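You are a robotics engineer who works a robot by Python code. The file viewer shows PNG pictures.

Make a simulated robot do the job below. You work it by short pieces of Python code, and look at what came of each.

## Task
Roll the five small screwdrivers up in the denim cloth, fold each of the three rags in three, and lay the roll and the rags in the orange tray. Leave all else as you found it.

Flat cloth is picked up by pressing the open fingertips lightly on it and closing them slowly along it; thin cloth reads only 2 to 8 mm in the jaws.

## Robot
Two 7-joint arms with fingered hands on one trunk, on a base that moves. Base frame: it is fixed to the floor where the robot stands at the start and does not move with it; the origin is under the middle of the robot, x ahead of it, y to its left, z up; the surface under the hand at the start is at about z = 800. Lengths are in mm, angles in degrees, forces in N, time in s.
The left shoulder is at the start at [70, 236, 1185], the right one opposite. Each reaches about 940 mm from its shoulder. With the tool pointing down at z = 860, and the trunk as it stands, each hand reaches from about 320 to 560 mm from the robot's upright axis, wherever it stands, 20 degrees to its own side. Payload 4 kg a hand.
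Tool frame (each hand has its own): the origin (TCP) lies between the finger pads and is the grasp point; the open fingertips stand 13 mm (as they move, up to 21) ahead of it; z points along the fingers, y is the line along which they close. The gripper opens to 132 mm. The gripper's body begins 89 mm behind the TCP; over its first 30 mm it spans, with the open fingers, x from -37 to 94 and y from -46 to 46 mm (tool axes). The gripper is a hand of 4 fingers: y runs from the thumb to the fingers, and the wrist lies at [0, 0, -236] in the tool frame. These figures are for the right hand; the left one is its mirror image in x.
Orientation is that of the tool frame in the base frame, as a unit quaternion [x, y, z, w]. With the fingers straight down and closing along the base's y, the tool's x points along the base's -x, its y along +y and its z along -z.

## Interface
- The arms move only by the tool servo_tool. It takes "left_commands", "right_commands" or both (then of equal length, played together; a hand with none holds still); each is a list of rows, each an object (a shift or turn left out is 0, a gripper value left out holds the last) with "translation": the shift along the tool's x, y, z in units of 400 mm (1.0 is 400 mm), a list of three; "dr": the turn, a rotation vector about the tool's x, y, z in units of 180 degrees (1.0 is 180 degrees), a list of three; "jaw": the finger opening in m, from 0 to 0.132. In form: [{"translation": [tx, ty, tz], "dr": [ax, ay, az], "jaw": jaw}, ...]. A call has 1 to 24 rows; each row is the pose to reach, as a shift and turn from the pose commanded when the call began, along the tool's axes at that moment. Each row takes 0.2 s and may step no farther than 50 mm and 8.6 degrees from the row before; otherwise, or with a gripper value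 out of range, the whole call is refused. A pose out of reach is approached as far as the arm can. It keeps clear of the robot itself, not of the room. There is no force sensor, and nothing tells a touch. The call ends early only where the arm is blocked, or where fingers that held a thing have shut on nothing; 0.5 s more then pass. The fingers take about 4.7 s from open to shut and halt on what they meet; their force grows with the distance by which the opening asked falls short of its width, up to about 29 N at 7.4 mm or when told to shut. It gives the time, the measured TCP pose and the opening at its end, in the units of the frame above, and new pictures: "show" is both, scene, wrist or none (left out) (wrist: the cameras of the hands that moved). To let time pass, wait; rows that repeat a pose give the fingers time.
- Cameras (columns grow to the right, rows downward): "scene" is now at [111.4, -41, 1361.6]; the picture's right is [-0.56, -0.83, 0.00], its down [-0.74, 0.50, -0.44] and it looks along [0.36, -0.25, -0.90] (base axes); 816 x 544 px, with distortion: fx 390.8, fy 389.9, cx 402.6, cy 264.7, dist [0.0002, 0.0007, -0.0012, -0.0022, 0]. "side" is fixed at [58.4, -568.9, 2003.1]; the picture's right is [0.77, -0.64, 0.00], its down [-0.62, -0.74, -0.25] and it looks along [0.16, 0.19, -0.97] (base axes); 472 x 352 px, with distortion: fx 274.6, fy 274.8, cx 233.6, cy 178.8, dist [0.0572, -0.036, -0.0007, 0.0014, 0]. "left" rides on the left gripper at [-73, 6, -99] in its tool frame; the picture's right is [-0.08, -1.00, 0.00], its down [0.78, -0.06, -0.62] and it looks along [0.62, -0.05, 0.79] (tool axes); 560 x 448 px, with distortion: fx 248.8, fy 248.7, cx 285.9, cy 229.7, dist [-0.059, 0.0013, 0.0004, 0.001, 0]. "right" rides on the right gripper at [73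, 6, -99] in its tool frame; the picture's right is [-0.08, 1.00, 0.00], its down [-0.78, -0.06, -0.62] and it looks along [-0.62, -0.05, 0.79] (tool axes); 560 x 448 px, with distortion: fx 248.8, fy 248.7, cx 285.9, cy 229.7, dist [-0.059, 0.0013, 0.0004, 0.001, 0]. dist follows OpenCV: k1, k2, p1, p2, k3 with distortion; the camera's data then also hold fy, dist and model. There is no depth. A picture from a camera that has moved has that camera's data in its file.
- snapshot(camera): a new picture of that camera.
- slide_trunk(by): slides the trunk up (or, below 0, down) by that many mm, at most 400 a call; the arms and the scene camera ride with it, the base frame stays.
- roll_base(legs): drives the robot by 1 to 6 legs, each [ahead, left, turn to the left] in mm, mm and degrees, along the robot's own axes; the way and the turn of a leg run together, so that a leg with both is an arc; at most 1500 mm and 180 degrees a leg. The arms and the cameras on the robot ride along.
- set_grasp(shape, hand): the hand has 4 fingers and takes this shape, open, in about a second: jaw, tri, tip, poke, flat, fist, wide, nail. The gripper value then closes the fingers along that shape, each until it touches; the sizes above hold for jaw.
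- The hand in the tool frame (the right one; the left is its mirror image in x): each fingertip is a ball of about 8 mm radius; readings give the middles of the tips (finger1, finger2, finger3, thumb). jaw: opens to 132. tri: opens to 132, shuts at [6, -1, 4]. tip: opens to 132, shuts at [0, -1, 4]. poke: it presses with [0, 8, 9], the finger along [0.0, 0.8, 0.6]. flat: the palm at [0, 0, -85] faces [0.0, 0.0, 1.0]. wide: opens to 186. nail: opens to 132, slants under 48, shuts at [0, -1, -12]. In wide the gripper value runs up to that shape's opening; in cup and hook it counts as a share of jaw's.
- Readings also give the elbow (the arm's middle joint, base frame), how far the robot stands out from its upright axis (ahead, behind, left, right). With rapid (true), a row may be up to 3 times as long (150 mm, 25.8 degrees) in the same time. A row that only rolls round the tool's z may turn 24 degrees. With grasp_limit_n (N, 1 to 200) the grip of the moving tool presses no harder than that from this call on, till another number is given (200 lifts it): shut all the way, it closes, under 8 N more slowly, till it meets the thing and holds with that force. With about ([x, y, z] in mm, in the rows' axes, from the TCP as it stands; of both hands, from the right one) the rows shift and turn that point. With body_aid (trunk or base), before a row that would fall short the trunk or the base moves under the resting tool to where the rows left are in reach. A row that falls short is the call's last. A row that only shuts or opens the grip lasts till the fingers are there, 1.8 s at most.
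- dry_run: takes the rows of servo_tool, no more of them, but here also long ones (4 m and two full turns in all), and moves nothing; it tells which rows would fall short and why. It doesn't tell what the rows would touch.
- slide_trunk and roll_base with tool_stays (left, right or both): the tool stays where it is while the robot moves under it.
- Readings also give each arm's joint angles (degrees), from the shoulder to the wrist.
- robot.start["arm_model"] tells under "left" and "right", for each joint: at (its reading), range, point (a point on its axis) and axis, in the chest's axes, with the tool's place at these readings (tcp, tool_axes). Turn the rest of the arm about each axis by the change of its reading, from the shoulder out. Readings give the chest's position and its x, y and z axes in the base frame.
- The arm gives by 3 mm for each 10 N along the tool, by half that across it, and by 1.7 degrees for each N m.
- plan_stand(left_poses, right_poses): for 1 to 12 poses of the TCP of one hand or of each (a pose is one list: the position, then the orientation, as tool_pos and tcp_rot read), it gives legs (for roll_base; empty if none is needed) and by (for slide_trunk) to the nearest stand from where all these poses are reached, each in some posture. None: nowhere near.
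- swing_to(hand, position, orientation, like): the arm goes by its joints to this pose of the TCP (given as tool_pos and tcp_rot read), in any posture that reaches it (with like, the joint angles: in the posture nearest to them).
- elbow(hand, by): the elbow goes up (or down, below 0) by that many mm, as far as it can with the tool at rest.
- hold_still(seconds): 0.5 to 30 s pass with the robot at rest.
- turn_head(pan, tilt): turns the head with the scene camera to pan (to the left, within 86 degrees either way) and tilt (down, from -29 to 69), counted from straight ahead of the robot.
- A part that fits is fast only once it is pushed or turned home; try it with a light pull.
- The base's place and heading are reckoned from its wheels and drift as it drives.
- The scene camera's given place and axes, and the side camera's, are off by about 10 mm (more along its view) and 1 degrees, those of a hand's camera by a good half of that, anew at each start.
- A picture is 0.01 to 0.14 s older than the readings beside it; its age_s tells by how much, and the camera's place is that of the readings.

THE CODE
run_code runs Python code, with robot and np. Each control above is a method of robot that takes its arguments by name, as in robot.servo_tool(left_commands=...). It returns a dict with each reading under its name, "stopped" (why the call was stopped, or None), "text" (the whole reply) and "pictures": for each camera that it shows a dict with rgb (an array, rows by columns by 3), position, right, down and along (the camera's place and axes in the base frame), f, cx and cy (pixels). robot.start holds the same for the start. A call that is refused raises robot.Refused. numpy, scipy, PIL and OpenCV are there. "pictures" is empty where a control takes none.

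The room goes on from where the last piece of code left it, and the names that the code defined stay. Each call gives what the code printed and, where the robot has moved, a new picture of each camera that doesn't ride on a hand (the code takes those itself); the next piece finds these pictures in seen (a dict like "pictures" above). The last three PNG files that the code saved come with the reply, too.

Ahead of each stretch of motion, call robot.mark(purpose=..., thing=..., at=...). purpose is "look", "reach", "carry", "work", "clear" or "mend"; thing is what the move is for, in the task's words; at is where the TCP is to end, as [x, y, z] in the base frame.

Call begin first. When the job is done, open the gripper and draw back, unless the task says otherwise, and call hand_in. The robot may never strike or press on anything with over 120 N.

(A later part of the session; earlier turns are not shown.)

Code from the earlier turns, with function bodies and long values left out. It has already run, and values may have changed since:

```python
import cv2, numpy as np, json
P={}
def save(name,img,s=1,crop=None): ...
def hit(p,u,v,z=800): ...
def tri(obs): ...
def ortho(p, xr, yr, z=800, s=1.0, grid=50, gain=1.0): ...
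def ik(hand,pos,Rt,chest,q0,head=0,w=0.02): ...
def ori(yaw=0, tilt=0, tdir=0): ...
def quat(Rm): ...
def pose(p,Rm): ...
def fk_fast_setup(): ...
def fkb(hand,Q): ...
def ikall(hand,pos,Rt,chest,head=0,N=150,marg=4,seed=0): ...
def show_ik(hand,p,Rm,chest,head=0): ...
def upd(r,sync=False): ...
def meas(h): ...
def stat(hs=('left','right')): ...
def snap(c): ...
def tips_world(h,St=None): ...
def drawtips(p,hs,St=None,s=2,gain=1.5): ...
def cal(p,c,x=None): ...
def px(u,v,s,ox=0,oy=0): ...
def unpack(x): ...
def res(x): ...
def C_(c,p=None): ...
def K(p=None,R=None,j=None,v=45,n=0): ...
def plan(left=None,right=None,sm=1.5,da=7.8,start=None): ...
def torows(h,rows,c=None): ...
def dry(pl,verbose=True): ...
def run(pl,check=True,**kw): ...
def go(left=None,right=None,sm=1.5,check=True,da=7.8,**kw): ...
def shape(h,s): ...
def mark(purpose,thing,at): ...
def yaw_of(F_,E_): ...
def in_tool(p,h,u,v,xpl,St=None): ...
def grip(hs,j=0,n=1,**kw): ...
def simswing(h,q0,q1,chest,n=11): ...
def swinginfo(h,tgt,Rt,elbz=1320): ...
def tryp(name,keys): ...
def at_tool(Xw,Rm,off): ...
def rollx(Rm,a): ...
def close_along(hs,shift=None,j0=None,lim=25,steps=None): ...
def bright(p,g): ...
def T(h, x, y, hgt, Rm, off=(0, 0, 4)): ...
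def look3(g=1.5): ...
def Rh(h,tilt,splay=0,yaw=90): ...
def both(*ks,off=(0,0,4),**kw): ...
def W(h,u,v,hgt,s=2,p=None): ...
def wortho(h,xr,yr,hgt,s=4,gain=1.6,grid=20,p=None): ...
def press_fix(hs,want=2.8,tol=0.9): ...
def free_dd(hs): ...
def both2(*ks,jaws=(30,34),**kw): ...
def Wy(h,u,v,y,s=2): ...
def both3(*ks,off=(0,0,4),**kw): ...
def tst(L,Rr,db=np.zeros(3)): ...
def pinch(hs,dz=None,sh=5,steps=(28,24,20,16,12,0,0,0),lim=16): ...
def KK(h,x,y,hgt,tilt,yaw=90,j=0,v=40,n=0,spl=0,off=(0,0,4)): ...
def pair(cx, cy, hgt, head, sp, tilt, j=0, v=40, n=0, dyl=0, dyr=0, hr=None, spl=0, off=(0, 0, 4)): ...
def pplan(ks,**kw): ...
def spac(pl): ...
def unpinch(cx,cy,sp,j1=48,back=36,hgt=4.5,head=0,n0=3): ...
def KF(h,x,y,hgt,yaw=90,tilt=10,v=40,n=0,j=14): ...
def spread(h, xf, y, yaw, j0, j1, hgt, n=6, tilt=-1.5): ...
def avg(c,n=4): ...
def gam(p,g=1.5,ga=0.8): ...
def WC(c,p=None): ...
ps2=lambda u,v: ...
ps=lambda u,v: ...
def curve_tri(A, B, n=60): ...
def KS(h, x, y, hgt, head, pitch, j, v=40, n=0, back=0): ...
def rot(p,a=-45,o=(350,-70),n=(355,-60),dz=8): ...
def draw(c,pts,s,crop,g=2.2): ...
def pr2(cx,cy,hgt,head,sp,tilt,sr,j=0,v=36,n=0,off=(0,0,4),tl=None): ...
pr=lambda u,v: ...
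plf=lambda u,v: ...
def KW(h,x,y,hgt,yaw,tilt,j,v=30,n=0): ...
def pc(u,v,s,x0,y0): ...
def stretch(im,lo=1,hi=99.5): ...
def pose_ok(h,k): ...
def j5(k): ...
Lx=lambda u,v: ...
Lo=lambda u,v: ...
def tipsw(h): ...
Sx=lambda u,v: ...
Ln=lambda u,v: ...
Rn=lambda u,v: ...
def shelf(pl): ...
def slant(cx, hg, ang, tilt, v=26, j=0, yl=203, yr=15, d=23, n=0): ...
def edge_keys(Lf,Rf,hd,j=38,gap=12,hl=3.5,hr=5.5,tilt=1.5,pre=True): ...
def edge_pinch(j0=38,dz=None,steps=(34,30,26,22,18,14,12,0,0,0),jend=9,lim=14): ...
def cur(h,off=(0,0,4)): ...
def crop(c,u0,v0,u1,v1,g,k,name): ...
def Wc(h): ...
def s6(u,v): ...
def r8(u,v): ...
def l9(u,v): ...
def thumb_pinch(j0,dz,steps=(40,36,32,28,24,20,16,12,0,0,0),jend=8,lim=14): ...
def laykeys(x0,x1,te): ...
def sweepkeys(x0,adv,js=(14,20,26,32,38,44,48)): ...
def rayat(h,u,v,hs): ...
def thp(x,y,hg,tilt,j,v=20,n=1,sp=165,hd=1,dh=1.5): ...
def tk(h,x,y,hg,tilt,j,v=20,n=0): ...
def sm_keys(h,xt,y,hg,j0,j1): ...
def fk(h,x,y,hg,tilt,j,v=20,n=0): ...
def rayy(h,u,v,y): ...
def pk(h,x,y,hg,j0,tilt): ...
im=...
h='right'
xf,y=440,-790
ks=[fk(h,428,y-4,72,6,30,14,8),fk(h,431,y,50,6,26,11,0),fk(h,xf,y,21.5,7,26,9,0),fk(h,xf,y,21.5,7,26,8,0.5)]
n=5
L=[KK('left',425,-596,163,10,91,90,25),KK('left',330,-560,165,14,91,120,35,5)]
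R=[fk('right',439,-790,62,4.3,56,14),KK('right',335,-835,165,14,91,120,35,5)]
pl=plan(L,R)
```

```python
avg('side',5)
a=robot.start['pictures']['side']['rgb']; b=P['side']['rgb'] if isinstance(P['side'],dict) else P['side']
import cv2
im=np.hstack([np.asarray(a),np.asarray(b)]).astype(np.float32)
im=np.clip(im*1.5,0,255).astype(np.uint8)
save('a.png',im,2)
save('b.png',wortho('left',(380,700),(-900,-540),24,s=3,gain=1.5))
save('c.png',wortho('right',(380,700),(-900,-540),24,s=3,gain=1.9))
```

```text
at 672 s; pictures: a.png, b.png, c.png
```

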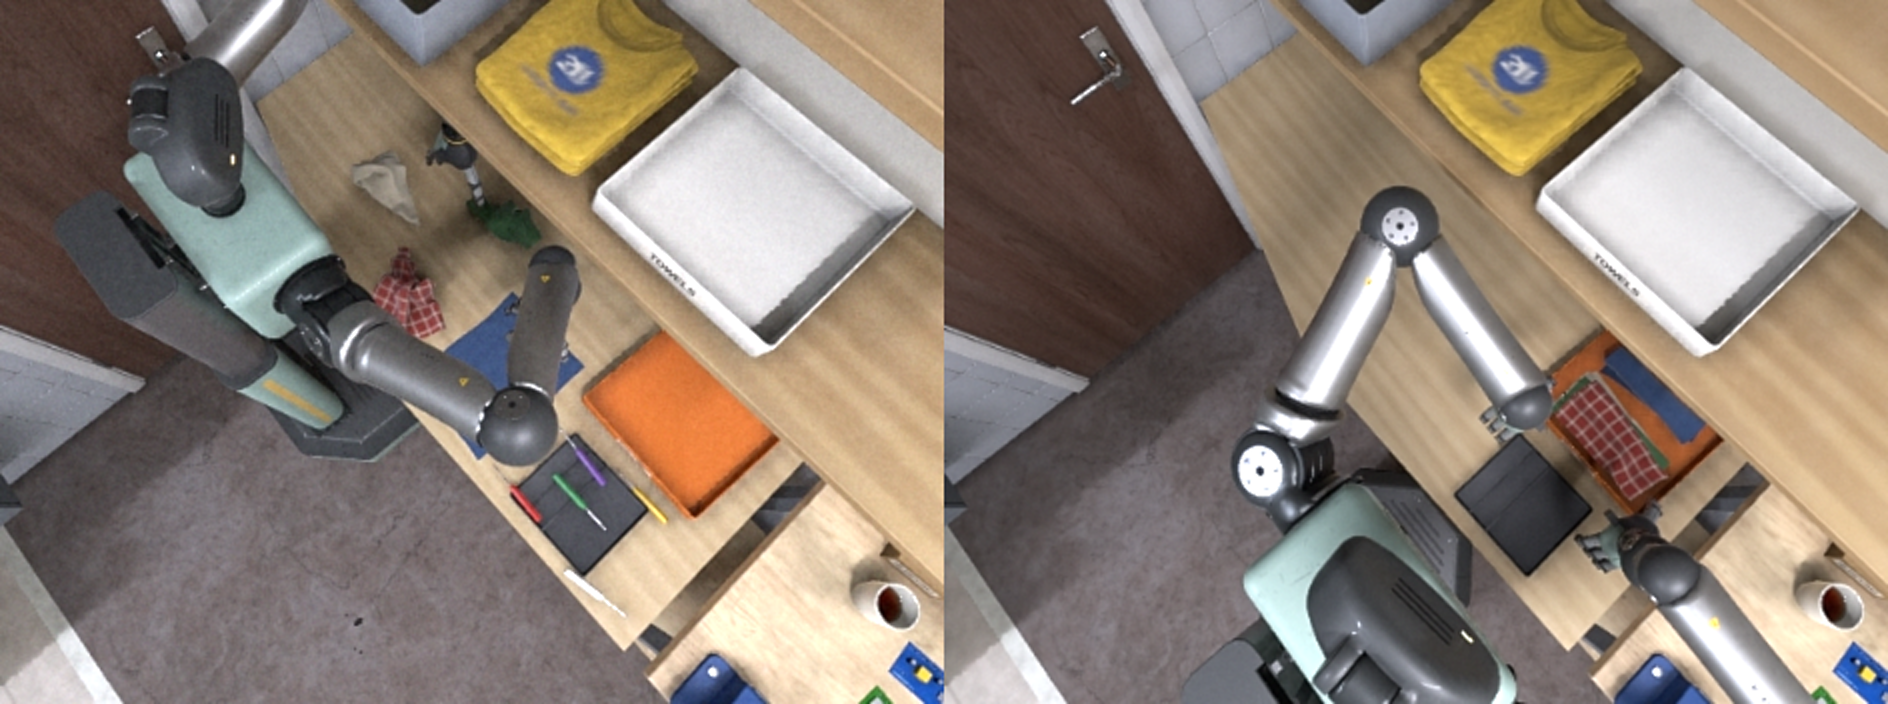

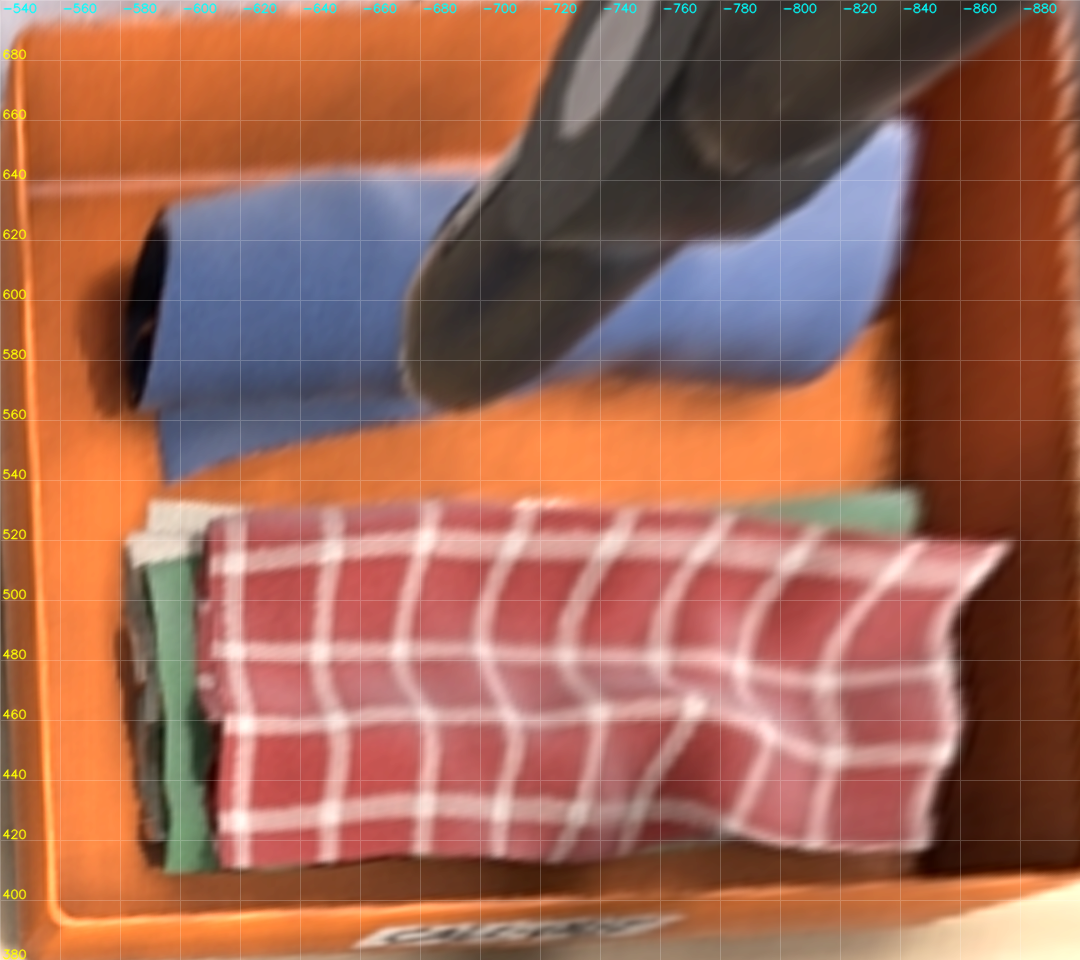

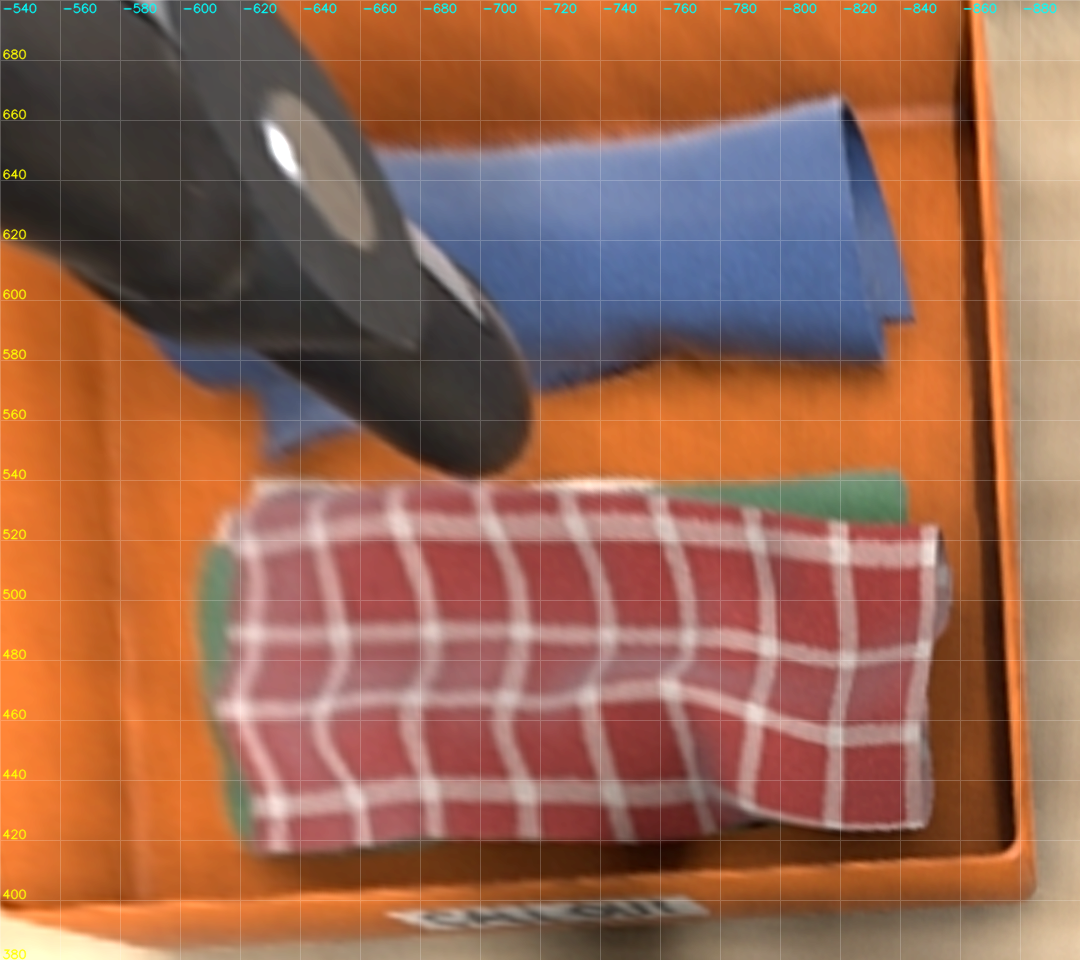

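Request:
hand_in()

```text
Handed in.
```

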